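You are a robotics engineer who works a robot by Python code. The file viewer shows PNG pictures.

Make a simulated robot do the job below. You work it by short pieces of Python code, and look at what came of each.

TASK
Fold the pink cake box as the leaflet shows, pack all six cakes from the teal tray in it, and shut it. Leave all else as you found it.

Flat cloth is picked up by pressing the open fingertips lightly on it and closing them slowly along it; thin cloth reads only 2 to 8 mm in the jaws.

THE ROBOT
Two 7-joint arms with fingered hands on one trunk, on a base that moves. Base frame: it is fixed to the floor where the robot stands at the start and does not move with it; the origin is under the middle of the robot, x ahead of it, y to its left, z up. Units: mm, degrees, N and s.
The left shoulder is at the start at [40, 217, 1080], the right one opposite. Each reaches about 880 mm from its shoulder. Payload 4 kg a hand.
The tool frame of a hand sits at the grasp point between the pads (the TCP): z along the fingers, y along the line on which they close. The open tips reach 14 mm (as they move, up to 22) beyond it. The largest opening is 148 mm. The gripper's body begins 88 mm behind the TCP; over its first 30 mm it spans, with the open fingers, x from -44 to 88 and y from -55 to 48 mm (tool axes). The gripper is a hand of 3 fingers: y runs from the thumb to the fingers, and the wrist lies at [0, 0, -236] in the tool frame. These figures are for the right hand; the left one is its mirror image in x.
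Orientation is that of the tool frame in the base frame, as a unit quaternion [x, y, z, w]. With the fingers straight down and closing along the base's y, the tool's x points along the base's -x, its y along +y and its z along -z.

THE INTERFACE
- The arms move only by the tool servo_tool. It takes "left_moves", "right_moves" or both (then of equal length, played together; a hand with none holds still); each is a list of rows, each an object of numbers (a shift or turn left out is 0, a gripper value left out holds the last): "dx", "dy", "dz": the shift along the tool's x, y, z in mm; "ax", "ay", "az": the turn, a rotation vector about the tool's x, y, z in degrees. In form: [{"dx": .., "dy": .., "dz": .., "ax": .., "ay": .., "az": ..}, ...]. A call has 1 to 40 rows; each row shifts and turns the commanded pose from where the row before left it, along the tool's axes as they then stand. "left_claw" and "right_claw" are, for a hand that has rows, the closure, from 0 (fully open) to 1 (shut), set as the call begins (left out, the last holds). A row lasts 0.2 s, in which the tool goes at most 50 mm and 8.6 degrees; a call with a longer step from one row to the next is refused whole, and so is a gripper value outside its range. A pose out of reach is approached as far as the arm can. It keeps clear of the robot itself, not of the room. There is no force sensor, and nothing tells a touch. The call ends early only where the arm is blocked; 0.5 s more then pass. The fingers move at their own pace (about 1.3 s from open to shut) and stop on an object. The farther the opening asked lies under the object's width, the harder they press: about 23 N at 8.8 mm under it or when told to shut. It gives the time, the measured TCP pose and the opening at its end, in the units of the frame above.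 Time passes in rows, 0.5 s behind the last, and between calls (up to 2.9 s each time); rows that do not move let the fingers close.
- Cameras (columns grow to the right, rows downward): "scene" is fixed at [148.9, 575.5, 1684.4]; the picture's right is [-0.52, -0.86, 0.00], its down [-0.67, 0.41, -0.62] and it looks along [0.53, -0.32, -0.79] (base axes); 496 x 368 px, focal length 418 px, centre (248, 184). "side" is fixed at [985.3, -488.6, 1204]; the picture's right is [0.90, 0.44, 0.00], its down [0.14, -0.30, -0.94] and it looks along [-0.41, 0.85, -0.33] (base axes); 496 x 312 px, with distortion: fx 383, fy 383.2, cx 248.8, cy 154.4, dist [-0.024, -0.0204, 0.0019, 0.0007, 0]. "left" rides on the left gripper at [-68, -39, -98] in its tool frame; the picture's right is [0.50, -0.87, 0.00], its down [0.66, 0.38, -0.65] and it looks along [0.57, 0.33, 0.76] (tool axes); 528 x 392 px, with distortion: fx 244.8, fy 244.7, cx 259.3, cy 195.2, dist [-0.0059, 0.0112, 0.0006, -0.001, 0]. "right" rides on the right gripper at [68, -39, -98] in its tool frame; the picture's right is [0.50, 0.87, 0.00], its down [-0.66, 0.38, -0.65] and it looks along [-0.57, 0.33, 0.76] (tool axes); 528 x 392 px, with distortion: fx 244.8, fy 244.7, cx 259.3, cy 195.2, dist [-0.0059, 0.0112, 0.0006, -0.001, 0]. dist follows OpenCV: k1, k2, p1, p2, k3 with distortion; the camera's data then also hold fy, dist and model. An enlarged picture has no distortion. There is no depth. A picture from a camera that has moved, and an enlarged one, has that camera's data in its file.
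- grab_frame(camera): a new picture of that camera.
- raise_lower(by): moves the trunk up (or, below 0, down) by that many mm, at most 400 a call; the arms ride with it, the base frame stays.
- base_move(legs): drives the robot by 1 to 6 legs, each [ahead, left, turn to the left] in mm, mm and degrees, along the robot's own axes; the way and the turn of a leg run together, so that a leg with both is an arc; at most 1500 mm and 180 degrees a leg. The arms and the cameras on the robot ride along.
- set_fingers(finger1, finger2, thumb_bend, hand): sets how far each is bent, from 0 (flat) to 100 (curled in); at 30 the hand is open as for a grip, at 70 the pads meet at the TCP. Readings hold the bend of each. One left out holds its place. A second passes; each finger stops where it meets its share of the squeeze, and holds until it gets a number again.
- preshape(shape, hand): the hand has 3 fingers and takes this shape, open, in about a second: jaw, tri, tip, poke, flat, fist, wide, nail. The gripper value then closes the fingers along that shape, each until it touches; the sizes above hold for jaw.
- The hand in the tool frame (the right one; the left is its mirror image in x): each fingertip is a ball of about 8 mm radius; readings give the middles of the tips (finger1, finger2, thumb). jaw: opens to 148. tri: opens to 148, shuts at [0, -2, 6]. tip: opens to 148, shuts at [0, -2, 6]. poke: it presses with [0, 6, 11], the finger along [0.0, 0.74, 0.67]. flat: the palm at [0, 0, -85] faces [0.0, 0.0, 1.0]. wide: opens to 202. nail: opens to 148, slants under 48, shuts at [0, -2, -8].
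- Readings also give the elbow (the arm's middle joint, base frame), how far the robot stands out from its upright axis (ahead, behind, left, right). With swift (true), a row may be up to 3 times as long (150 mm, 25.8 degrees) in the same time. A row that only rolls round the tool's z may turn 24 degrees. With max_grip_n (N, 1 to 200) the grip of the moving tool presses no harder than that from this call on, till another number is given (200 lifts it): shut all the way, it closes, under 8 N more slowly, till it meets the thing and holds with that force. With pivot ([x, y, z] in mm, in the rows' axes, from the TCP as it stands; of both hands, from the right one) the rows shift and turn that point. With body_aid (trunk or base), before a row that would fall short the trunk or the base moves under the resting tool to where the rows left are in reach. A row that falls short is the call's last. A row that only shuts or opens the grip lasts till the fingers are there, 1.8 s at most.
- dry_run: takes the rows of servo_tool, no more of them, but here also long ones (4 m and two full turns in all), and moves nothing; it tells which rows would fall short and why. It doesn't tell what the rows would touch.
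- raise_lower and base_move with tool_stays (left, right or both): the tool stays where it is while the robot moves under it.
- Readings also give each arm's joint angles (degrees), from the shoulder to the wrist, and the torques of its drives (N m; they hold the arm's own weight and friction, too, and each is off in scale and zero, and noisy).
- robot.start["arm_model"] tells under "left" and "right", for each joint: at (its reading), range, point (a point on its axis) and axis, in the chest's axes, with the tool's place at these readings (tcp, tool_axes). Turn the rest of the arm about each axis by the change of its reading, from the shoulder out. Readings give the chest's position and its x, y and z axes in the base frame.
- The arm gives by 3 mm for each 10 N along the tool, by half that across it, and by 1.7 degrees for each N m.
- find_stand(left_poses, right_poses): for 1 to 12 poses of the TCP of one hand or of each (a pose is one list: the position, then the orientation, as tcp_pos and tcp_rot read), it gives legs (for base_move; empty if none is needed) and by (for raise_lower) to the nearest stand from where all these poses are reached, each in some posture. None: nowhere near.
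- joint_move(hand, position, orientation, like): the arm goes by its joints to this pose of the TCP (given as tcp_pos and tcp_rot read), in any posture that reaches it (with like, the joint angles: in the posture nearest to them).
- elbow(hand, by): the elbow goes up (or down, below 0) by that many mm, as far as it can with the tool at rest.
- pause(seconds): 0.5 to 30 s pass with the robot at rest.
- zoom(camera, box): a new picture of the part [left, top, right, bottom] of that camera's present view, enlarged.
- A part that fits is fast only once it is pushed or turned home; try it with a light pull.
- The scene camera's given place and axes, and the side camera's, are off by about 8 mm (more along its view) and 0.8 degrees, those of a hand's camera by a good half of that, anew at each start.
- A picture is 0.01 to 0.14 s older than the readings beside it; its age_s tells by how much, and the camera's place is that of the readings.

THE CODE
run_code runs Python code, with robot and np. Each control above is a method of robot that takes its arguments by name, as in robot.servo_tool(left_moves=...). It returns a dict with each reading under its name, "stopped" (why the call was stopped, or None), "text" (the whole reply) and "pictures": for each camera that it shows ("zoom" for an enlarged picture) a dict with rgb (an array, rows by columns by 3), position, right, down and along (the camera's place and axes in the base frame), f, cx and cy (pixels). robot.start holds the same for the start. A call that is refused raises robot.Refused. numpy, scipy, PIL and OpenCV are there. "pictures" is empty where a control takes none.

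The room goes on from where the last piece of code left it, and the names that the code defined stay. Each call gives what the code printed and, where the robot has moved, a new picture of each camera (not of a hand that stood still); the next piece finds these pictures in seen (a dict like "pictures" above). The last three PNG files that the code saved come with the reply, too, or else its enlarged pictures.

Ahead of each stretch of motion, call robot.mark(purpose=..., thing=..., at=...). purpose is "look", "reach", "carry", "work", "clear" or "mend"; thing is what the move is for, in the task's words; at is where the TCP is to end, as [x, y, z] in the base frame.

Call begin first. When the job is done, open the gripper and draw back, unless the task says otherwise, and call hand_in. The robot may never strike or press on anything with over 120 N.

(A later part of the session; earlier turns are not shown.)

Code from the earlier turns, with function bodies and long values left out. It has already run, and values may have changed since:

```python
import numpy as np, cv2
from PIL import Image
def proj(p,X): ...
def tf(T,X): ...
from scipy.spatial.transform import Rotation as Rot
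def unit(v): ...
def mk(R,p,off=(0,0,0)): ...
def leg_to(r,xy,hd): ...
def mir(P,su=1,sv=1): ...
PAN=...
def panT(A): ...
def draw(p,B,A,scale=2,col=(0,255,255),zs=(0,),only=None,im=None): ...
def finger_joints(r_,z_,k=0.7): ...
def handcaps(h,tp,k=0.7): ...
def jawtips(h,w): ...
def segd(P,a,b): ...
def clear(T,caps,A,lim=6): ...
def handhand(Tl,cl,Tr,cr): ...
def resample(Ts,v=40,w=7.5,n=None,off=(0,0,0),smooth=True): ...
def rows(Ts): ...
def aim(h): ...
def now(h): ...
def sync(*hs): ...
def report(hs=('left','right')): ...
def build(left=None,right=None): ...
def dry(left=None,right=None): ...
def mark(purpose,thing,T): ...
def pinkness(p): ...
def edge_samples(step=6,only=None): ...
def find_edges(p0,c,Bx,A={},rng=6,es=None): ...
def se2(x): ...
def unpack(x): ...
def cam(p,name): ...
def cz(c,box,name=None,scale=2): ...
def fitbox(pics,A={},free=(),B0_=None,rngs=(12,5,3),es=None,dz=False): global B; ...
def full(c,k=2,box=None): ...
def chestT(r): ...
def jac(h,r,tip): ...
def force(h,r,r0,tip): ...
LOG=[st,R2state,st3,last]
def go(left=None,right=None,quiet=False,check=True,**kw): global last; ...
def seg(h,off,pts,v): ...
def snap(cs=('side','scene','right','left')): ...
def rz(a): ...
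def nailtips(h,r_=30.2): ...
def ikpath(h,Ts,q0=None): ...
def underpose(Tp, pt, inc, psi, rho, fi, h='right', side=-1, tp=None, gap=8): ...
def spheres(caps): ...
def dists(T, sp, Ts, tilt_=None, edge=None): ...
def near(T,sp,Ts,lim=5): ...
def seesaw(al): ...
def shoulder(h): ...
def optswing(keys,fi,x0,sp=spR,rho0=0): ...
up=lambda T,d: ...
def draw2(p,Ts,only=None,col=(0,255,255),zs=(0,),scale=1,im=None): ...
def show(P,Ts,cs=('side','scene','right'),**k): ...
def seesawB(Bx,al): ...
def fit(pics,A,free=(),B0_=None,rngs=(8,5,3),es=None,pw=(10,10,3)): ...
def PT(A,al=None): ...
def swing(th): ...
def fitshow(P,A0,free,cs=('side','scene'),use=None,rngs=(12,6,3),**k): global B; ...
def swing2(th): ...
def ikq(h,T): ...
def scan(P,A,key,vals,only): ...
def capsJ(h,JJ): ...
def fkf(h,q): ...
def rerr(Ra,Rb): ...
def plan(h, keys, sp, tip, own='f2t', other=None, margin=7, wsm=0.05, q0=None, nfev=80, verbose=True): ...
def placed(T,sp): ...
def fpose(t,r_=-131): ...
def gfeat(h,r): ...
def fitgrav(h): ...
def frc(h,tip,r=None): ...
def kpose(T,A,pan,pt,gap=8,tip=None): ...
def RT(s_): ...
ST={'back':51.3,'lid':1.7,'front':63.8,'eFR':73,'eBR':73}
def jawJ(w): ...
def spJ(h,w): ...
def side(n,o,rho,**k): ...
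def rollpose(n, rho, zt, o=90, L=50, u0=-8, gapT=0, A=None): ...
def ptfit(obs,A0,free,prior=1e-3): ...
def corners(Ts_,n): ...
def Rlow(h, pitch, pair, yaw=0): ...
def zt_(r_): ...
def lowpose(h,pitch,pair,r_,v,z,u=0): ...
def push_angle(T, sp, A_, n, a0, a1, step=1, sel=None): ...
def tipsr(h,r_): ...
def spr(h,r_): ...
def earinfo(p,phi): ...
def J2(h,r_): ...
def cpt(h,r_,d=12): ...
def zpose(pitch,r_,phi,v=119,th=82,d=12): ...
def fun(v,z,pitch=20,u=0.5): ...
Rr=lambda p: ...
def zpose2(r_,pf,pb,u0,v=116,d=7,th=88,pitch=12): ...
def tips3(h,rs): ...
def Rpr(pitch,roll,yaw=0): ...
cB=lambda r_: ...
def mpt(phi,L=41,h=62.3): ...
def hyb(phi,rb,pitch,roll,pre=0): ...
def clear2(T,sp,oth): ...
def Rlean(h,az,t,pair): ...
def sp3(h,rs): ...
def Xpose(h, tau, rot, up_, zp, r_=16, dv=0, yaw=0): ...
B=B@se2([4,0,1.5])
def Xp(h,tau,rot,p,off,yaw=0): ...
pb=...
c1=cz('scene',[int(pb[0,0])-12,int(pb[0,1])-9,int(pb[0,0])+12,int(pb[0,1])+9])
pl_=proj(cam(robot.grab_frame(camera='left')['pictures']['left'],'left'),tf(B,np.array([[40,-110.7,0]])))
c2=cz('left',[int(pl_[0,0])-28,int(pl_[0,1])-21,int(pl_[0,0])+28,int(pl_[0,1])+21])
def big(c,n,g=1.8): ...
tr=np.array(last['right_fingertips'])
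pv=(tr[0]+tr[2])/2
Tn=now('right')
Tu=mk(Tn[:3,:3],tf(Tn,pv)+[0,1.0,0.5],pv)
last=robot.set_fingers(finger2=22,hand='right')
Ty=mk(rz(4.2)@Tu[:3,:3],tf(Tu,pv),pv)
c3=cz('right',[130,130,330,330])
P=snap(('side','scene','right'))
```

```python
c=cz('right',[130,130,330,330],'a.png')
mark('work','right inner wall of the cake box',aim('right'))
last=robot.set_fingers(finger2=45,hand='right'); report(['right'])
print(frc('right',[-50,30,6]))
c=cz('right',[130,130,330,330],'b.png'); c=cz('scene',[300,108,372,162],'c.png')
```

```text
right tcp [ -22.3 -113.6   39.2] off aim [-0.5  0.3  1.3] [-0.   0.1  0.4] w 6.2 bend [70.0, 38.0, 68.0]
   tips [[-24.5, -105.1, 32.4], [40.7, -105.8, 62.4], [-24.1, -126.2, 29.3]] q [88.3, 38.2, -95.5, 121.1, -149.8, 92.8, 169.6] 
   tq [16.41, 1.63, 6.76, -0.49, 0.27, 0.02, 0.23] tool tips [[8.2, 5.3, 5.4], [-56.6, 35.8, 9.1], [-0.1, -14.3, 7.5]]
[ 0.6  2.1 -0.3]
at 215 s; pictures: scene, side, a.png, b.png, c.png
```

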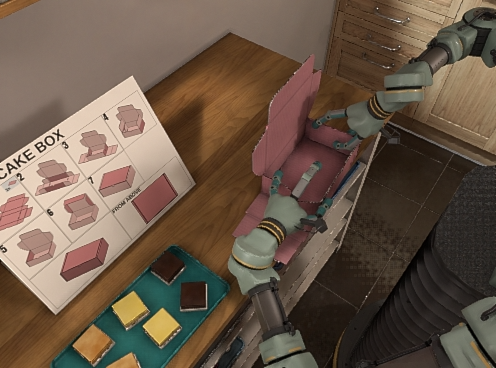

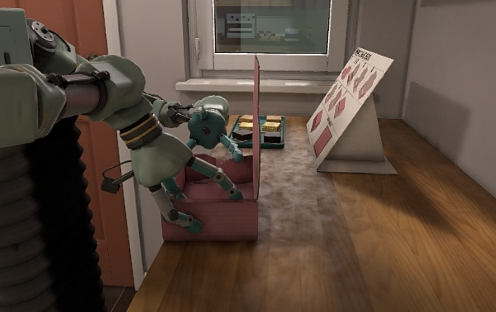

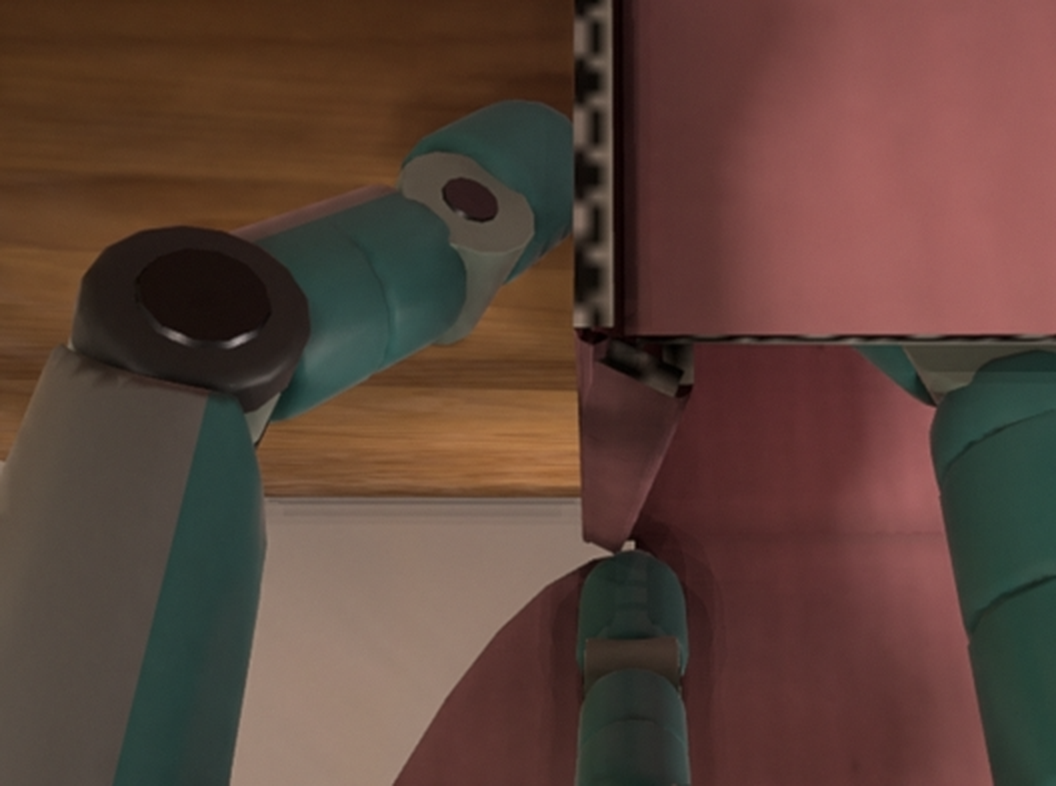

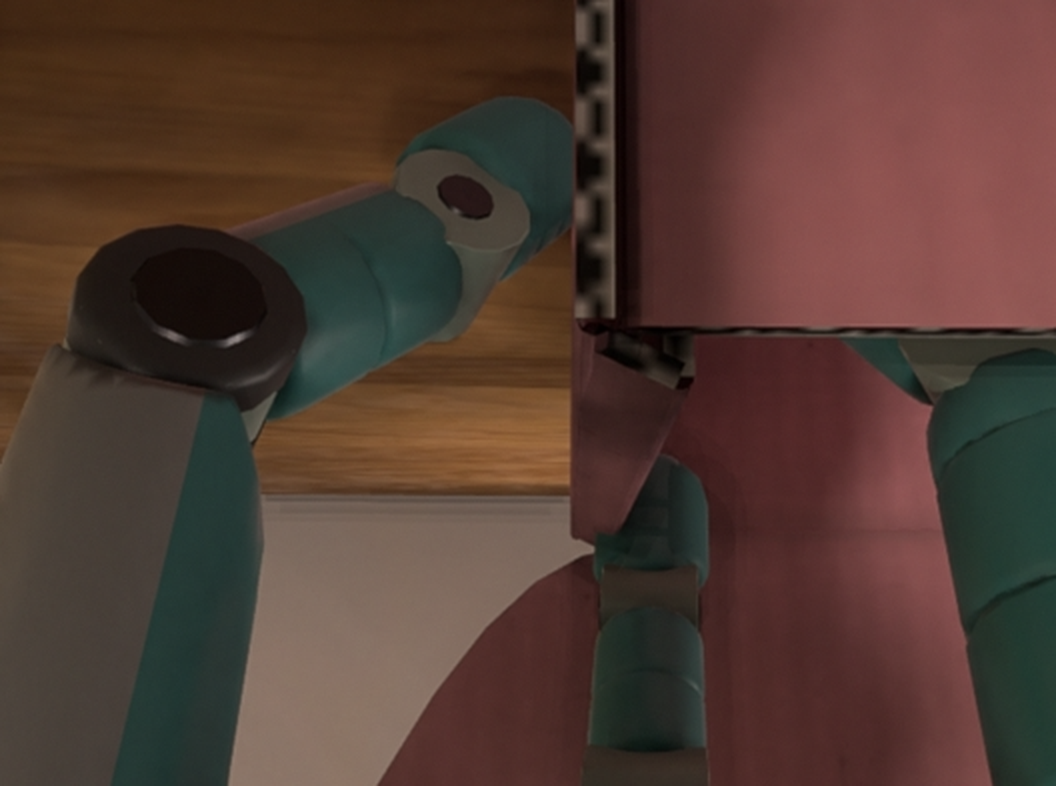

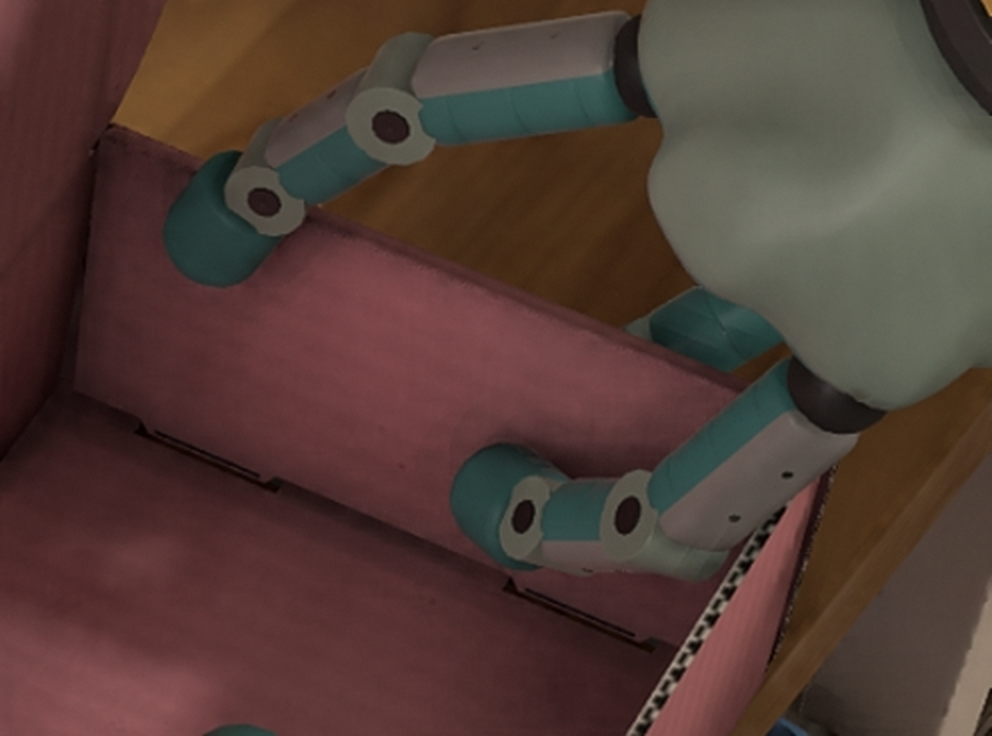

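```python
c=cz('scene',[306,130,354,158],'c.png')
mark('mend','right inner wall of the cake box',aim('right'))
last=robot.set_fingers(finger2=24,hand='right')
T0=aim('right'); p=tf(T0,pv); T1=mk(rz(-2.4)@T0[:3,:3],p,pv)
go(right=resample([T0,T1],off=pv,n=2))
print(frc('right',[-50,30,6]))
c=cz('right',[200,190,320,310],'b.png')
```

```text
t 216.9
right tcp [ -22.9 -115.2   37.2] off aim [-1.2 -1.2 -0.7] [-0.1 -0.5  0.2] w 6.1 bend [69.0, 26.0, 69.0]
   tips [[-23.9, -105.8, 30.8], [55.2, -113.1, 74.9], [-25.5, -127.1, 28.2]] q [88.3, 37.6, -95.7, 121.2, -151.1, 94.7, 172.0] 
   tq [16.98, 0.73, 6.26, -0.63, -0.22, 0.09, 0.1] tool tips [[7.9, 6.4, 5.4], [-75.4, 42.7, 3.9], [0.1, -13.6, 6.5]]
[-0.8  1.4  0.3]
at 217 s; pictures: scene, side, c.png, b.png
```

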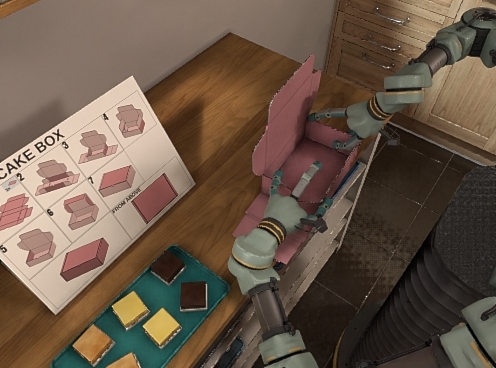

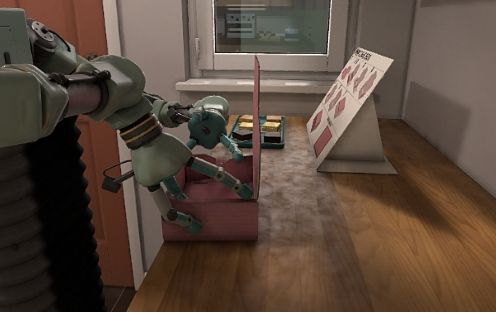

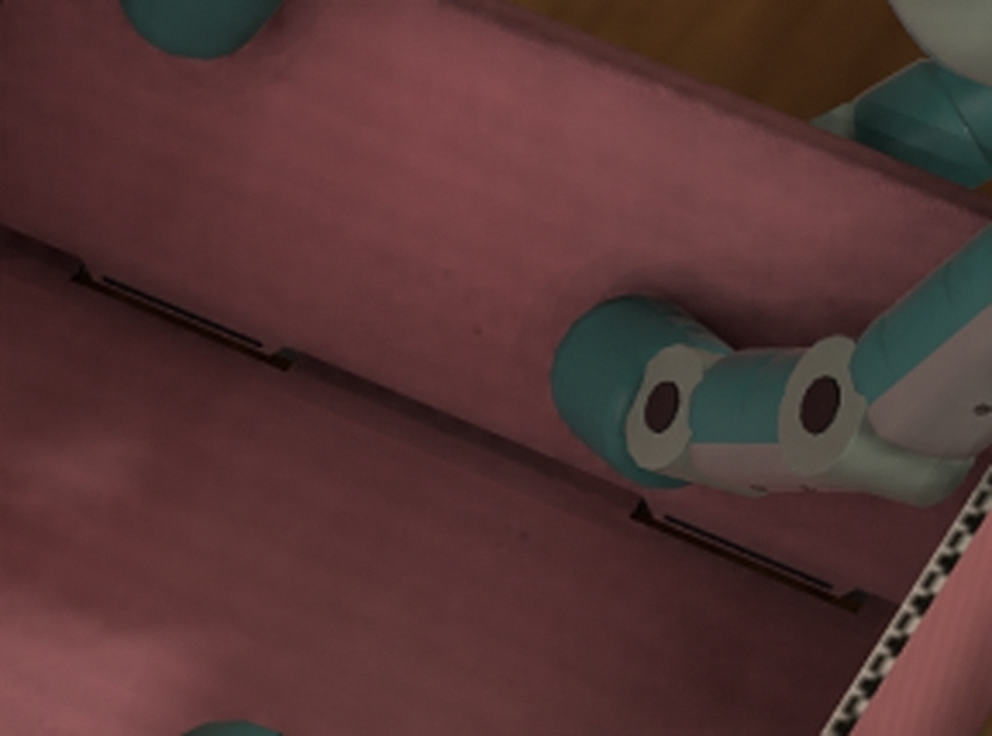

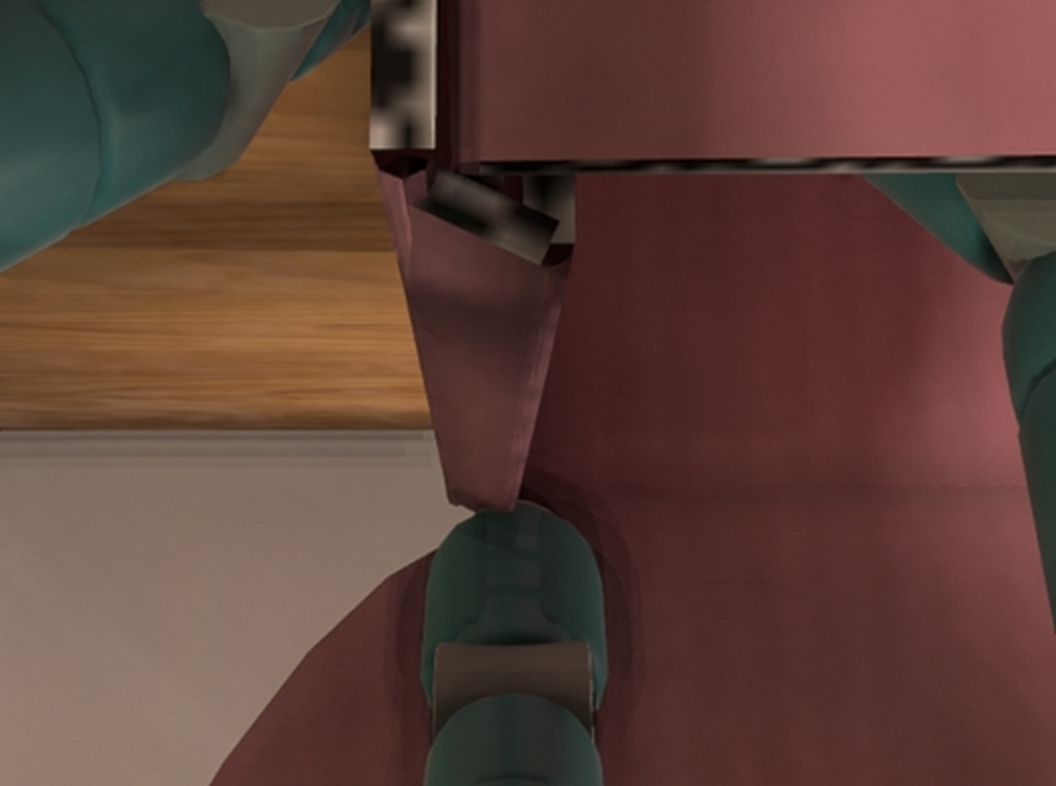

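```python
T0=aim('right'); p=tf(T0,pv)
Rx=lambda a:Rot.from_euler('x',a,degrees=True).as_matrix()
T1=mk(Rx(1.8)@T0[:3,:3],p+[0,0,-1],pv); T2=up(T1,[0,0,-11])
mark('work','right inner wall of the cake box',T2)
go(right=resample([T0,T1,T2],v=[1.0,5],off=pv))
print(frc('right',[-40,20,6]))
c=cz('right',[200,190,320,310],'b.png'); c=cz('scene',[306,130,354,158],'c.png')
```

```text
t 218.2
right tcp [ -21.8 -115.8   31.7] off aim [-0.  -1.6  5.8] [ 0.1 -0.7 -0.3] w 5.5 bend [70.0, 25.0, 68.0]
   tips [[-21.1, -106.5, 26.1], [57.3, -105.7, 69.0], [-23.4, -126.3, 22.7]] q [86.2, 38.8, -94.5, 121.0, -151.6, 92.5, 172.5] 
   tq [12.29, -0.07, 3.91, -0.75, 0.6, 0.0, -0.03] tool tips [[6.3, 6.9, 5.7], [-71.1, 51.6, 5.5], [-0.3, -12.2, 6.6]]
[-3.9 -1.3  9.3]
at 218 s; pictures: scene, right, side, b.png, c.png
```

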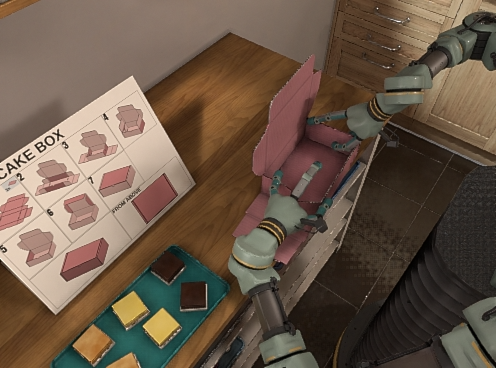

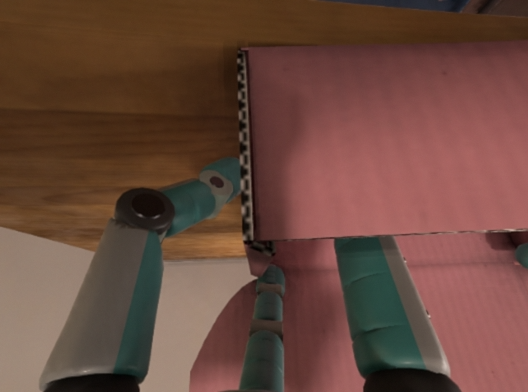

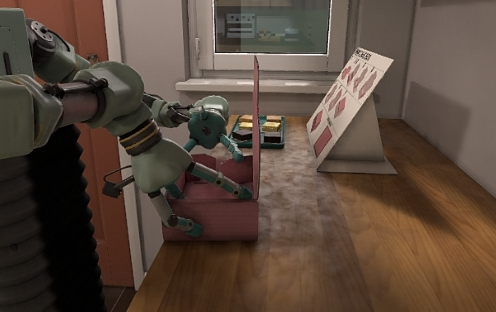

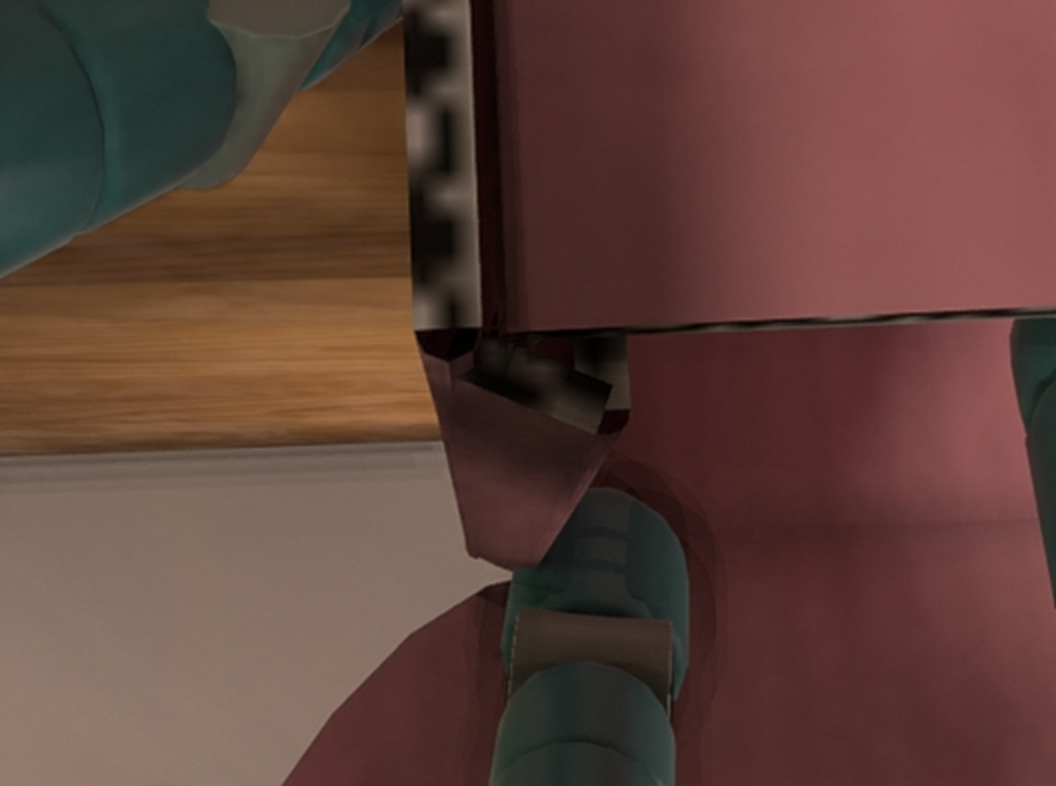

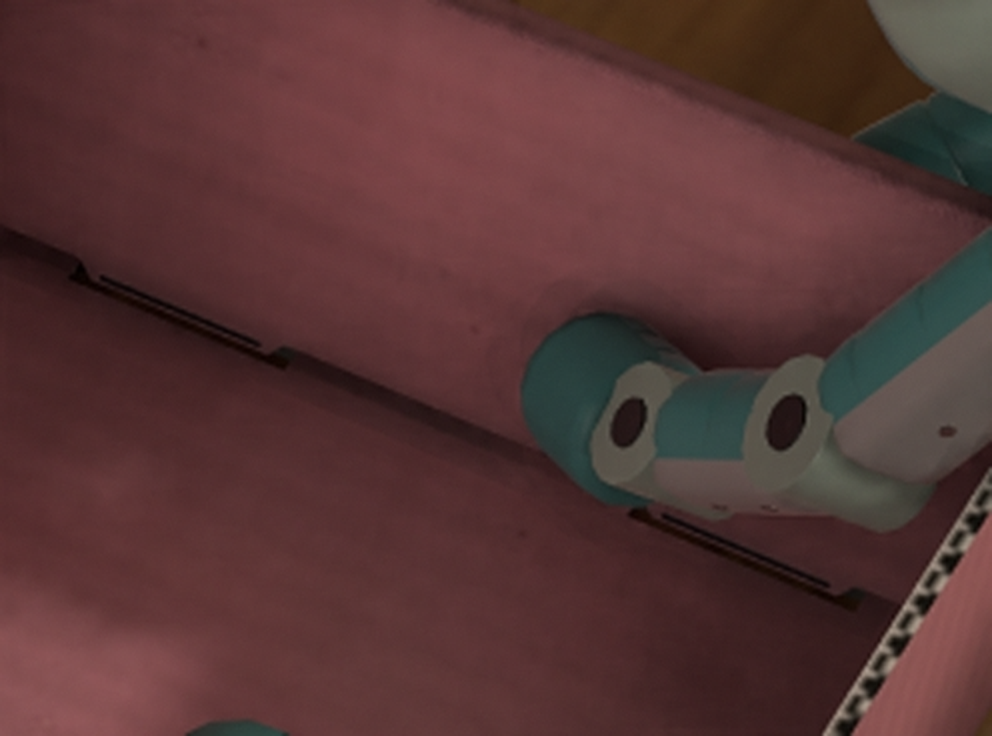

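```python
for c in handcaps('left',tipsr('left',8),0.55): print([np.round(x,1) if not isinstance(x,str) else x for x in c])
report()
print(shoulder('left'),shoulder('right'))
P=snap(('left',))
```

```text
['f0p', array([-32.9,  19. , -86. ]), array([-33.3,  19.2, -38. ]), np.int64(11)]
['f0m', array([-33.3,  19.2, -38. ]), array([-19.1,  11. ,  -8.2]), np.int64(10)]
['f0t', array([-19.1,  11. ,  -8.2]), array([-6.9,  4. ,  6. ]), np.int64(8)]
['palm', array([ -26.,   15., -104.]), array([  -6.9,    4. , -125. ]), np.int64(20)]
['f1p', array([ 32.9,  19. , -86. ]), array([ 33.3,  19.2, -38. ]), np.int64(11)]
['f1m', array([ 33.3,  19.2, -38. ]), array([19.1, 11. , -8.2]), np.int64(10)]
['f1t', array([19.1, 11. , -8.2]), array([6.9, 4. , 6. ]), np.int64(8)]
['palm', array([  26.,   15., -104.]), array([   6.9,    4. , -125. ]), np.int64(20)]
['f2p', array([ -0., -38., -86.]), array([ -0. , -38.4, -38. ]), np.int64(11)]
['f2m', array([ -0. , -38.4, -38. ]), array([ -0. , -22.1,  -8.2]), np.int64(10)]
['f2t', array([ -0. , -22.1,  -8.2]), array([-0., -8.,  6.]), np.int64(8)]
['palm', array([  -0.,  -30., -104.]), array([  -0.,   -8., -125.]), np.int64(20)]
['neck', array([   0,    0, -116]), array([   0,    0, -200]), np.int64(31)]
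['wrist', array([   0,    0, -215]), array([   0,    0, -260]), np.int64(50)]
['cam', array([ -68,  -39, -100]), array([ -72,  -41, -108]), np.int64(19)]
left tcp [-38.3  97.3  89.6] off aim [ 0.7 -1.4  3.9] [ 0.3 -1.5 -0.2] w 84.9 bend [46.0, 30.0, 37.0]
   tips [[-44.9, 88.6, 141.9], [40.0, 89.1, 65.6], [-88.0, 92.4, 51.2]] q [36.6, 42.9, -40.4, 96.9, -63.9, 63.0, 140.2] 
   tq [8.56, 6.56, 2.9, 1.25, -0.49, 0.33, 0.71] tool tips [[-45.6, 27.1, 5.8], [66.6, 47.9, 6.9], [0.0, -62.4, 8.8]]
right tcp [ -21.8 -115.8   31.7] off aim [-0.  -1.6  5.8] [ 0.1 -0.7 -0.3] w 5.5 bend [70.0, 25.0, 68.0]
   tips [[-21.1, -106.5, 26.1], [57.3, -105.7, 69.0], [-23.4, -126.3, 22.7]] q [86.2, 38.8, -94.5, 121.0, -151.6, 92.5, 172.5] 
   tq [12.29, -0.07, 3.91, -0.75, 0.6, 0.0, -0.03] tool tips [[6.3, 6.9, 5.7], [-71.1, 51.6, 5.5], [-0.3, -12.2, 6.6]]
[-470.14  273.18  287.21] [-511.14 -157.97  286.94]
at 218 s; pictures: 1925_zoom.png, 1926_zoom.png, 1927_zoom.png
```

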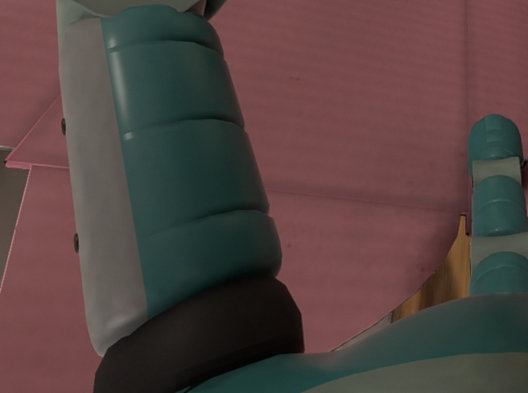

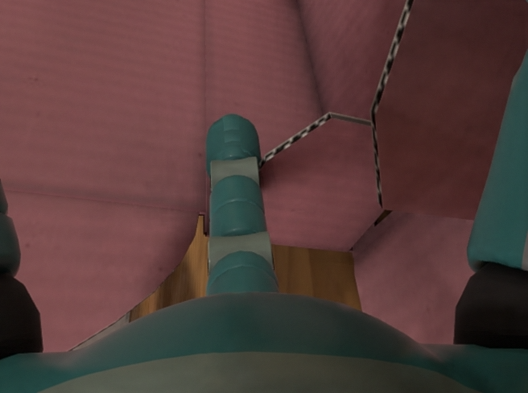

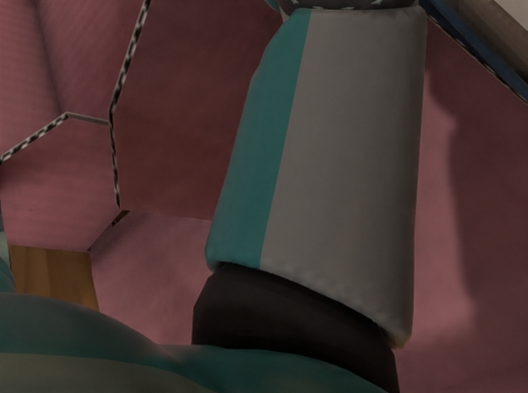

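```python
A=dict(ST); A.update(front=91,back=91,lid=-3,eBL=88,eFL=70,sR=63,iR=117); TsA=PT(A)
Tr=now('right'); pr=tf(Tr,pv); Tr2=mk(rz(9)@Tr[:3,:3],pr+[0,0,3],pv)
oth=placed(Tr2,sp3('right',[12,24,12]))
spL=spr('left',8); caps={c[0]:c for c in handcaps('left',tipsr('left',8),0.55)}
res=[]
for name,pair in [('thumb',(2,)),('f2',(1,)),('f1',(0,)),('PL',(1,2)),('f1t',(0,2)),('f12',(0,1))]:
  for yaw in (0,-10,-20,-30):
    for pitch in ((24,30,36) if len(pair)==1 else (12,18,24)):
      for uc in (30,38,46,54):
        R=Rlow('left',pitch,pair,-yaw)
        m=np.mean([(caps['f%dm'%i][1]*0.35+caps['f%dm'%i][2]*0.65) for i in pair],0)
        T=mk(R,[uc,-111,73+10],m)
        sl=np.mean([np.degrees(np.arcsin((R@unit(caps['f%dm'%i][2]-caps['f%dm'%i][1]))[2])) for i in pair])
        nr=near(T,spL,{k:v for k,v in TsA.items() if k not in('sR','iR','oR','eBR')},30)
        c1=min(nr.values()) if nr else 30; c2=clear2(T,spL,oth)
        q=ikpath('left',[T])[0]
        res.append((min(c1,c2[0]),name,yaw,pitch,uc,round(sl),c1,c2,q.tolist(),(-T[:3,2]).round(2).tolist()))
res.sort(key=lambda r:-r[0])
for nm in ('thumb','f2','PL','f1'):
    for r in [r for r in res if r[1]==nm][:5]: print(r)
print(now('left')[:3,:3].round(2))
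```

```text
(2.5, 'thumb', -20, 24, 30, 5, 2.9, (2.5, 'f0p'), [56.0, 12.0, -54.0, 93.0, -137.0, 57.0, 162.0, 0.0], [-0.31, 0.86, 0.41])
(1.1, 'thumb', -10, 24, 30, 5, 1.7, (1.1, 'f0p'), [62.0, 14.0, -61.0, 85.0, -113.0, 50.0, 146.0, 0.0], [-0.16, 0.9, 0.41])
(1.1, 'thumb', -20, 30, 30, -1, 1.1, (4.2, 'f2m'), [61.0, 12.0, -59.0, 91.0, -137.0, 61.0, 164.0, 0.0], [-0.3, 0.81, 0.5])
(0.7, 'thumb', -10, 30, 30, -1, 0.7, (2.0, 'f0p'), [66.0, 13.0, -64.0, 84.0, -116.0, 55.0, 148.0, 0.0], [-0.15, 0.85, 0.5])
(-0.2, 'thumb', -10, 36, 30, -7, -0.2, (3.7, 'f0p'), [70.0, 12.0, -68.0, 82.0, -117.0, 60.0, 150.0, 0.0], [-0.14, 0.8, 0.59])
(2.5, 'f2', -20, 24, 30, 5, 2.9, (2.5, 'f2p'), [87.0, 18.0, -103.0, 93.0, 49.0, -16.0, 170.0, 0.0], [-0.31, 0.86, 0.41])
(2.5, 'f2', -30, 30, 30, -1, 2.5, (2.5, 'f1m'), [75.0, 16.0, -83.0, 96.0, 57.0, -48.0, 170.0, 0.0], [-0.43, 0.75, 0.5])
(2.4, 'f2', -30, 24, 30, 5, 5.1, (2.4, 'f1m'), [70.0, 17.0, -79.0, 98.0, 48.0, -45.0, 170.0, 0.0], [-0.46, 0.79, 0.41])
(1.1, 'f2', -10, 24, 30, 5, 1.7, (1.1, 'f2p'), [99.0, 13.0, -122.0, 85.0, 44.0, 10.0, 170.0, 0.0], [-0.16, 0.9, 0.41])
(1.1, 'f2', -20, 30, 30, -1, 1.1, (4.2, 'f1m'), [96.0, 14.0, -112.0, 91.0, 57.0, -14.0, 170.0, 0.0], [-0.3, 0.81, 0.5])
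(-10.9, 'PL', 0, 24, 38, -8, -10.9, (-10.8, 'f2m'), [80.0, 16.0, -92.0, 74.0, -54.0, 35.0, 170.0, 0.1], [-0.0, 0.91, 0.41])
(-11.3, 'PL', -20, 24, 46, -8, -7.5, (-11.3, 'f2p'), [94.0, 15.0, -117.0, 89.0, -8.0, -8.0, 170.0, 0.0], [-0.31, 0.86, 0.41])
(-11.5, 'PL', 0, 18, 38, -2, -11.5, (-10.8, 'f2m'), [68.0, 16.0, -74.0, 73.0, -69.0, 43.0, 170.0, 0.0], [-0.0, 0.95, 0.31])
(-11.5, 'PL', -20, 12, 54, 3, -11.5, (-6.9, 'f2p'), [78.0, 20.0, -99.0, 87.0, -22.0, -5.0, 165.0, 0.0], [-0.33, 0.92, 0.21])
(-11.5, 'PL', -20, 24, 54, -8, -11.5, (-6.6, 'f2p'), [94.0, 15.0, -117.0, 87.0, -9.0, -6.0, 170.0, 0.0], [-0.31, 0.86, 0.41])
(2.5, 'f1', -30, 30, 30, -1, 2.5, (2.5, 'f0m'), [74.0, 16.0, -81.0, 96.0, -148.0, 49.0, 83.0, 0.0], [-0.43, 0.75, 0.5])
(2.4, 'f1', -30, 24, 30, 5, 5.1, (2.4, 'f0m'), [68.0, 17.0, -76.0, 98.0, -154.0, 46.0, 84.0, 0.0], [-0.46, 0.79, 0.41])
(-0.2, 'f1', -30, 36, 30, -7, -0.2, (2.5, 'f0m'), [80.0, 14.0, -86.0, 93.0, -141.0, 51.0, 82.0, 0.0], [-0.4, 0.7, 0.59])
(-1.3, 'f1', 0, 36, 30, -7, -1.3, (0.1, 'f1p'), [75.0, 12.0, -73.0, 74.0, -97.0, 59.0, 11.0, 0.0], [-0.0, 0.81, 0.59])
(-1.8, 'f1', 0, 30, 30, -1, -1.8, (0.2, 'f1p'), [71.0, 13.0, -69.0, 76.0, -95.0, 56.0, 8.0, 0.0], [-0.0, 0.87, 0.5])
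[[ 0.61  0.79 -0.03]
 [ 0.03 -0.06 -1.  ]
 [-0.79  0.61 -0.06]]
at 218 s; pictures: none, as the robot has not moved
```

```python
from scipy.optimize import minimize
TsN={k:v for k,v in TsA.items() if k in('front','back','lid','dR','eBL','eFL','base')}
TsW={k:TsA[k] for k in('oR','sR','iR')}
def RL(h,pitch,yaw,roll,pair): return Rlow(h,pitch,pair,yaw)@Rot.from_euler('z',roll,degrees=True).as_matrix()
def evalp(x,pair,r2,show_=False):
    rv=x[:3]; pitch,yaw,roll,uc=x[3:7]
    Tr_=mk(Rot.from_rotvec(np.radians(rv)).as_matrix()@Tr[:3,:3],pr+[0,0,3],pv); spr_=sp3('right',[12,r2,12])
    R=RL('left',pitch,yaw,roll,pair); i=pair[0]; m=caps['f%dm'%i][1]*0.35+caps['f%dm'%i][2]*0.65
    T=mk(R,[uc,-111,80],m); sl=np.degrees(np.arcsin((R@unit(caps['f%dm'%i][2]-caps['f%dm'%i][1]))[2]))
    ns,D=dists(T,spL,TsN); c1=D.min()
    ns,D=dists(T,spL,TsW); c1b=D[:-1][:,~np.isin(spL[2],['f%dm'%i,'f%dt'%i,'f%dp'%i])].min()
    o=placed(Tr_,spr_); c2=clear2(T,spL,o)[0]
    ns,D=dists(Tr_,spr_,TsN); c3=D.min()
    ns,D=dists(Tr_,spr_,TsW); c4=D[:-1][:,~np.isin(spr_[2],['f0t','f2t'])].min()
    qr=ikpath('right',[Tr_])[0]; ql=ikpath('left',[T])[0]
    if show_: print('x',x.round(0),'slope %.0f lid etc %.1f own %.1f hands %.1f right-box %.1f right-wall %.1f'%(sl,c1,c1b,c2,c3,c4),qr,ql); return T,Tr_
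    h_=lambda c,m:max(0,m-c)**2
    return h_(c1,10)+h_(c1b,6)+h_(c2,12)+h_(c3,4)+2*h_(c4,1)+0.3*(sl-4)**2+0.01*np.sum(rv**2)+0.003*roll**2+qr[-1]*5+ql[-1]*5+0.1*h_(172-abs(ql[6]),10)+0.1*h_(172-abs(qr[6]),5)
SOL={}
for r2,rv0 in ((12,[10,0,15]),(24,[10,0,15]),(45,[18,0,-5]),(90,[18,0,-5])):
    s=minimize(evalp,np.r_[rv0,24,20,0,32],args=((2,),r2),method='Powell',options=dict(maxfev=500,xtol=.3,ftol=.01))
    print(r2,round(s.fun,1)); SOL[r2]=evalp(s.x,(2,),r2,True)
```

```text
12 212.3
x [24.  4. 11. 23. 30. -4. 24.] slope 6 lid etc 9.2 own 27.8 hands 10.8 right-box 2.3 right-wall -8.8 [  73.   50.  -79.  112. -120.   64.  151.    0.] [  46.    6.  -45.   99. -161.   68.  170.    0.]
24 393.9
x [11.  3. 17. 16. 30. -4. 32.] slope 13 lid etc 3.9 own 23.5 hands 4.3 right-box -3.3 right-wall -9.3 [  80.   47.  -86.  115. -129.   72.  150.    0.] [  42.    6.  -42.   98. -156.   58.  166.    0.]
45 12.9
x [ 30.  -7. -13.  23.  22.   1.  24.] slope 5 lid etc 10.0 own 31.7 hands 11.9 right-box 4.3 right-wall 0.9 [  42.   42.  -44.  126. -162.   90.  170.    0.] [  53.   11.  -52.   95. -143.   58.  163.    0.]
90 126.5
x [76. 33.  3. 24. 29.  5. 28.] slope 4 lid etc 10.0 own 27.3 hands 37.7 right-box -0.1 right-wall -3.4 [ 44.  38. -40.  72. -80.  91. 115.   0.] [  51.    9.  -51.   98. -157.   64.  166.    0.]
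at 218 s; pictures: none, as the robot has not moved
```

```python
TsN2={k:v for k,v in TsA.items() if k in('front','back','eBL','eFL','base')}; TsL={k:TsA[k] for k in('lid','dR')}
def evalp(x,show_=False):
    rv=x[:3]; pitch,yaw,roll,uc,r2,r1=x[3:9]; i=2
    Tr_=mk(Rot.from_rotvec(np.radians(rv)).as_matrix()@Tr[:3,:3],pr+[0,0,3],pv); spr_=sp3('right',[12,np.clip(r2,12,110),12])
    R=RL('left',pitch,yaw,roll,(2,)); m=caps['f%dm'%i][1]*0.25+caps['f%dm'%i][2]*0.75
    T=mk(R,[uc,-111,80],m); sl=np.degrees(np.arcsin((R@unit(caps['f%dm'%i][2]-caps['f%dm'%i][1]))[2]))
    c1=dists(T,spL,TsN2)[1].min(); cl_=dists(T,spL,TsL)[1].min()
    o=placed(Tr_,spr_); c2=clear2(T,spL,o)[0]
    c3=dists(Tr_,spr_,TsN)[1].min()
    D=dists(Tr_,spr_,TsW)[1]; c4=D[:-1][:,~np.isin(spr_[2],['f0t','f2t'])].min()
    qr=ikpath('right',[Tr_])[0]; ql=ikpath('left',[T])[0]
    if show_: print('x',x.round(0),'slope %.0f walls %.1f lid %.1f hands %s right-box %.1f right-wall %.1f'%(sl,c1,cl_,clear2(T,spL,o),c3,c4),qr,ql); print(near(Tr_,spr_,TsA,3)); return T,Tr_
    h_=lambda c,m:max(0,m-c)**2
    return h_(c1,8)+0.15*h_(cl_,4)+h_(c2,12)+h_(c3,2)+1*h_(c4,-1)+0.3*(sl-4)**2+0.08*rv[0]**2+0.01*np.sum(rv[1:]**2)+0.003*roll**2+qr[-1]*5+ql[-1]*5+0.1*h_(172-abs(ql[6]),10)+0.1*h_(172-abs(qr[6]),5)
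for x0 in ([0,0,15,24,15,0,42,50,0],[0,0,22,24,5,20,42,20,0],[0,0,22,24,5,-20,42,20,0],[10,0,-10,24,20,0,36,55,0]):
    s=minimize(evalp,np.array(x0,float),method='Nelder-Mead',options=dict(maxfev=500,initial_simplex=np.array(x0,float)+np.r_[np.zeros((1,9)),np.eye(9)*6]))
    print(round(s.fun,1)); SOL[tuple(x0)]=evalp(s.x,True)
print(near(Tr,sp3('right',[10,88,12]),TsA,6))
```

```text
38.7
x [-3. 13. 18. 24. 19. -4. 61. 35.  1.] slope 4 walls 7.5 lid -10.6 hands (11.7, 'f2p') right-box 1.8 right-wall -1.6 [  88.   37.  -92.  107. -129.   90.  141.    0.] [  59.   12.  -57.   84. -127.   52.  159.    0.]
{('f0p', 'front'): 1.8, ('f0m', 'front'): 2.8, ('f0t', 'eFR'): -1.6, ('f2t', 'eFR'): 2.2, ('f1m', 'eBR'): 1.8, ('f1t', 'eBR'): 1.6, ('f0t', 'oR'): 0.9, ('f2t', 'oR'): -0.3, ('f1m', 'sR'): -1.3, ('f0m', 'iR'): 1.0, ('f0t', 'iR'): -4.9, ('f1m', 'iR'): -1.6, ('f1t', 'iR'): -1.6}
53.6
x [ -0.  13.  23.  22.  14. -11.  52.  24.   4.] slope 6 walls 14.0 lid -11.1 hands (11.4, 'f2p') right-box 0.3 right-wall -3.7 [  86.   39.  -90.  106. -126.   87.  135.    0.] [  60.   13.  -58.   82. -116.   49.  156.    0.]
{('f0p', 'front'): 0.3, ('f0m', 'front'): 1.3, ('f0m', 'eFR'): 2.1, ('f0t', 'eFR'): -2.0, ('f1t', 'eFR'): 1.6, ('f2t', 'eFR'): 1.9, ('f1m', 'eBR'): 0.1, ('f1t', 'eBR'): -0.2, ('f0t', 'oR'): 0.5, ('f1m', 'oR'): 2.2, ('f1t', 'oR'): 2.1, ('f2t', 'oR'): -0.6, ('f0p', 'sR'): 1.2, ('f1m', 'sR'): -3.7, ('f0p', 'iR'): 1.2, ('f0m', 'iR'): -1.2, ('f0t', 'iR'): -5.3, ('f1m', 'iR'): -3.7, ('f1t', 'iR'): -3.7}
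38.8
x [ -3.  13.  17.  24.  19.  -4.  61.  38. -28.] slope 4 walls 7.4 lid -10.6 hands (11.7, 'f2p') right-box 1.5 right-wall -1.6 [  88.   37.  -92.  108. -130.   90.  142.    0.] [  60.   12.  -57.   84. -127.   52.  158.    0.]
{('f0p', 'front'): 1.5, ('f0m', 'front'): 2.5, ('f0t', 'eFR'): -1.5, ('f2t', 'eFR'): 2.2, ('f1m', 'eBR'): 1.9, ('f1t', 'eBR'): 1.9, ('f0t', 'oR'): 1.0, ('f2t', 'oR'): -0.3, ('f1m', 'sR'): -1.6, ('f0m', 'iR'): 1.2, ('f0t', 'iR'): -4.8, ('f1m', 'iR'): -1.6, ('f1t', 'iR'): -1.4}
36.9
x [  4.  -1.  -9.  24.  17. -15.  52.  49.   5.] slope 4 walls 13.0 lid -10.7 hands (14.0, 'f2m') right-box 4.4 right-wall -1.4 [  74.   37.  -79.  121. -162.  107.  170.    0.] [  92.    16.  -113.    84.   -55.     3.   163.     0.1]
{('f0t', 'eFR'): -0.7, ('f2t', 'eFR'): 2.2, ('f1t', 'eBR'): 1.1, ('f0t', 'oR'): 1.8, ('f1m', 'oR'): 0.5, ('f1t', 'oR'): -1.4, ('f2t', 'oR'): -0.3, ('f1m', 'sR'): 0.5, ('f1t', 'sR'): -0.0, ('f0t', 'iR'): -4.0}
{('f0p', 'front'): -1.7, ('f0m', 'front'): 4.8, ('f0t', 'eFR'): -2.4, ('f2t', 'eFR'): 2.5, ('f1t', 'eBR'): 0.3, ('f0t', 'oR'): 0.1, ('f1t', 'oR'): -3.9, ('f2t', 'oR'): -0.0, ('f1m', 'sR'): 5.0, ('f1t', 'sR'): -5.4, ('f0m', 'iR'): 3.8, ('f0t', 'iR'): -5.7, ('f1m', 'iR'): 5.0, ('f1t', 'iR'): -4.5, ('f2t', 'iR'): 5.8}
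at 218 s; pictures: none, as the robot has not moved
```

```python
xs=np.array([-3,13,18,24,19,-4,58,35,0.]); Tp,TrA=evalp(xs,True)
L0=aim('left'); print(L0[:3,3].round(1))
mpt=caps['f2m'][1]*0.25+caps['f2m'][2]*0.75
L1=up(L0,[-5,2,15]); L2=up(mk(RL('left',12,0,0,(1,2)),L0[:3,3]),[-6,62,18])
Re=lambda p,y:RL('left',p,y,0,(2,))
E=[mk(Re(36,0),[-36,166,56]),mk(Re(38,0),[-36,115,48]),mk(Re(38,0),[-40,88,47]),mk(Re(38,0),[-42,68,47]),mk(Re(32,8),[-22,50,80]),up(Tp,[-14,70,22]),up(Tp,[-4,8,14]),up(Tp,[0,0,8])]
Aa=dict(A); a=70
spo=sp3('left',[53,82,62])
for T in resample([L0,L1,L2],v=20): print(T[:3,3].round(0),near(T,spo,TsA,3))
print()
oth=placed(TrA,sp3('right',[12,35,12]))
path=resample([L2]+E,v=18)
for T in path:
    a2=push_angle(T,spL,Aa,'eFL',a,179) if T[2,3]<75 else a; a=max(a,a2)
    Ts_={k:v for k,v in TsA.items() if k!='eFL'}
    print(T[:3,3].round(0),a,near(T,spL,Ts_,4),clear2(T,spL,oth))
print(ikpath('left',path[::4]))
```

```text
x [-3. 13. 18. 24. 19. -4. 58. 35.  0.] slope 5 walls 9.3 lid -11.6 hands (9.9, 'f2p') right-box 1.5 right-wall -1.8 [  88.   37.  -92.  107. -129.   90.  141.    0.] [  59.   12.  -56.   85. -127.   52.  159.    0.]
{('f0p', 'front'): 1.5, ('f0m', 'front'): 2.5, ('f0t', 'eFR'): -1.6, ('f2t', 'eFR'): 2.2, ('f1m', 'eBR'): 1.7, ('f1t', 'eBR'): 1.5, ('f0t', 'oR'): 0.9, ('f2t', 'oR'): -0.3, ('f1m', 'sR'): -1.6, ('f0m', 'iR'): 1.0, ('f0t', 'iR'): -4.9, ('f1m', 'iR'): -1.8, ('f1t', 'iR'): -1.8}
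[-39.   98.7  85.7]
[-39.  99.  86.] {('f1m', 'eBL'): -11.4, ('f1t', 'eBL'): -4.4}
[-44. 101. 101.] {('f1m', 'eBL'): 1.1}
[-45. 112. 103.] {('f1t', 'eBL'): -1.4}
[-45. 132. 103.] {}
[-45. 161. 104.] {}

[-45. 161. 104.] 70 {} (229.8, 'f0t')
[-43. 162.  96.] 70 {} (229.9, 'f0t')
[-42. 164.  90.] 70 {} (230.1, 'f0t')
[-40. 165.  83.] 70 {} (230.2, 'f0t')
[-39. 165.  77.] 70 {} (230.4, 'f0t')
[-38. 166.  72.] 70 {} (230.6, 'f0t')
[-37. 166.  67.] 70 {} (230.8, 'f0t')
[-36. 166.  63.] 70 {} (231.1, 'f0t')
[-36. 166.  59.] 70 {} (231.5, 'f0t')
[-36. 165.  55.] 70 {} (231.0, 'f0t')
[-36. 151.  52.] 70 {} (216.9, 'f0t')
[-36. 128.  49.] 95 {} (194.7, 'f0t')
[-36. 109.  48.] 141 {('f0m', 'front'): 3.7} (175.6, 'f0t')
[-40.  91.  47.] 174 {('f0m', 'front'): 0.4} (158.1, 'f0t')
[-42.  73.  47.] 179 {('f0m', 'front'): -1.6} (139.4, 'f0t')
[-39.  62.  52.] 179 {('f0m', 'front'): 2.6} (128.2, 'f0t')
[-30.  56.  70.] 179 {} (122.2, 'f0t')
[-20.  48.  82.] 179 {} (117.2, 'f0t')
[-10.  37.  90.] 179 {} (111.2, 'f0t')
[ 1. 25. 97.] 179 {} (101.6, 'f0t')
[ 12.  11. 103.] 179 {} (86.7, 'f0t')
[ 23.  -4. 109.] 179 {} (72.2, 'f0t')
[ 33. -19. 114.] 179 {} (58.7, 'f0t')
[ 42. -35. 117.] 179 {('f1p', 'lid'): -2.5, ('f1m', 'lid'): -1.5} (47.1, 'f0t')
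[ 50. -51. 119.] 179 {('f1p', 'lid'): -8.8, ('f1m', 'lid'): -7.8, ('f1t', 'lid'): 0.1} (37.7, 'f0t')
[ 55. -67. 119.] 179 {('f1p', 'lid'): -12.1, ('f1m', 'lid'): -11.1, ('f1t', 'lid'): -4.6} (30.5, 'f0t')
[ 57. -85. 119.] 179 {('f1p', 'lid'): -11.9, ('f1m', 'lid'): -11.2, ('f1t', 'lid'): -7.5, ('palm', 'lid'): 3.3} (23.2, 'f0m')
[  60. -103.  116.] 179 {('f1p', 'lid'): -12.2, ('f1m', 'lid'): -11.3, ('f1t', 'lid'): -9.3, ('palm', 'lid'): 1.1, ('f1m', 'dR'): 1.4, ('f1t', 'dR'): -3.0} (14.2, 'f2m')
[  62. -120.  113.] 179 {('f1p', 'lid'): -11.8, ('f1m', 'lid'): -7.6, ('f1t', 'lid'): -4.3, ('palm', 'lid'): -1.8, ('f1m', 'dR'): -8.4, ('f1t', 'dR'): -9.3} (9.7, 'f2m')
[  68. -134.  105.] 179 {('f1p', 'lid'): -11.8, ('f1m', 'lid'): 0.8, ('palm', 'lid'): -7.6, ('f0t', 'dR'): 2.8, ('f1m', 'dR'): -2.7, ('f1t', 'dR'): -8.8, ('f2m', 'dR'): 3.1, ('f2t', 'dR'): -1.7} (8.9, 'f2p')
[[  39.   54.  -41.  101.  -65.   65.  152.    0.]
 [  46.   53.  -47.   98.  -76.   73.  128.    0.]
 [  51.   54.  -51.  102.  -88.   73.  111.    0.]
 [  54.   47.  -56.  105.  -99.   71.  119.    0.]
 [  54.   41.  -54.  108. -107.   65.  134.    0.]
 [  56.   34.  -52.  104. -113.   62.  146.    0.]
 [  57.   24.  -52.   97. -123.   58.  156.    0.]
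 [  59.   14.  -54.   89. -129.   56.  160.    0.]]
at 218 s; pictures: none, as the robot has not moved
```

```python
T0=aim('right'); Tr=now('right'); pr=tf(Tr,pv)
Tm=mk(Rot.from_rotvec(np.radians([-1,2,9])).as_matrix()@Tr[:3,:3],pr+[0,1,-1.5],pv)
T1=mk(Rot.from_rotvec(np.radians([-3,13,18])).as_matrix()@Tr[:3,:3],pr+[0,1,-1.5],pv)
mark('work','right inner wall of the cake box',T1)
go(right=resample([T0,Tm,T1],off=pv,w=5),quiet=True)
last=robot.set_fingers(finger2=56,hand='right'); report(['right']); print(frc('right',pv))
c=cz('right',[130,110,400,330],'b.png'); c=cz('scene',[296,104,376,164],'c.png'); c=cz('side',[140,140,280,250],'a.png')
```

```text
right tcp [ -19.3 -115.5   34.8] off aim [ 1.1 -1.8  5.2] [ 1.2 -2.1 -1.4] w 6.2 bend [70.0, 15.0, 69.0]
   tips [[-20.6, -105.9, 29.9], [69.4, -92.1, 65.2], [-18.9, -127.5, 25.2]] q [89.0, 38.3, -93.5, 110.4, -130.4, 87.4, 145.6] 
   tq [13.29, -3.1, 4.68, 0.63, 1.49, -0.06, -0.54] tool tips [[4.6, 8.1, 5.5], [-85.7, 44.7, -1.2], [-0.8, -13.3, 7.8]]
[ 1.3 -5.4  8. ]
at 221 s; pictures: scene, right, side, b.png, c.png, a.png
```

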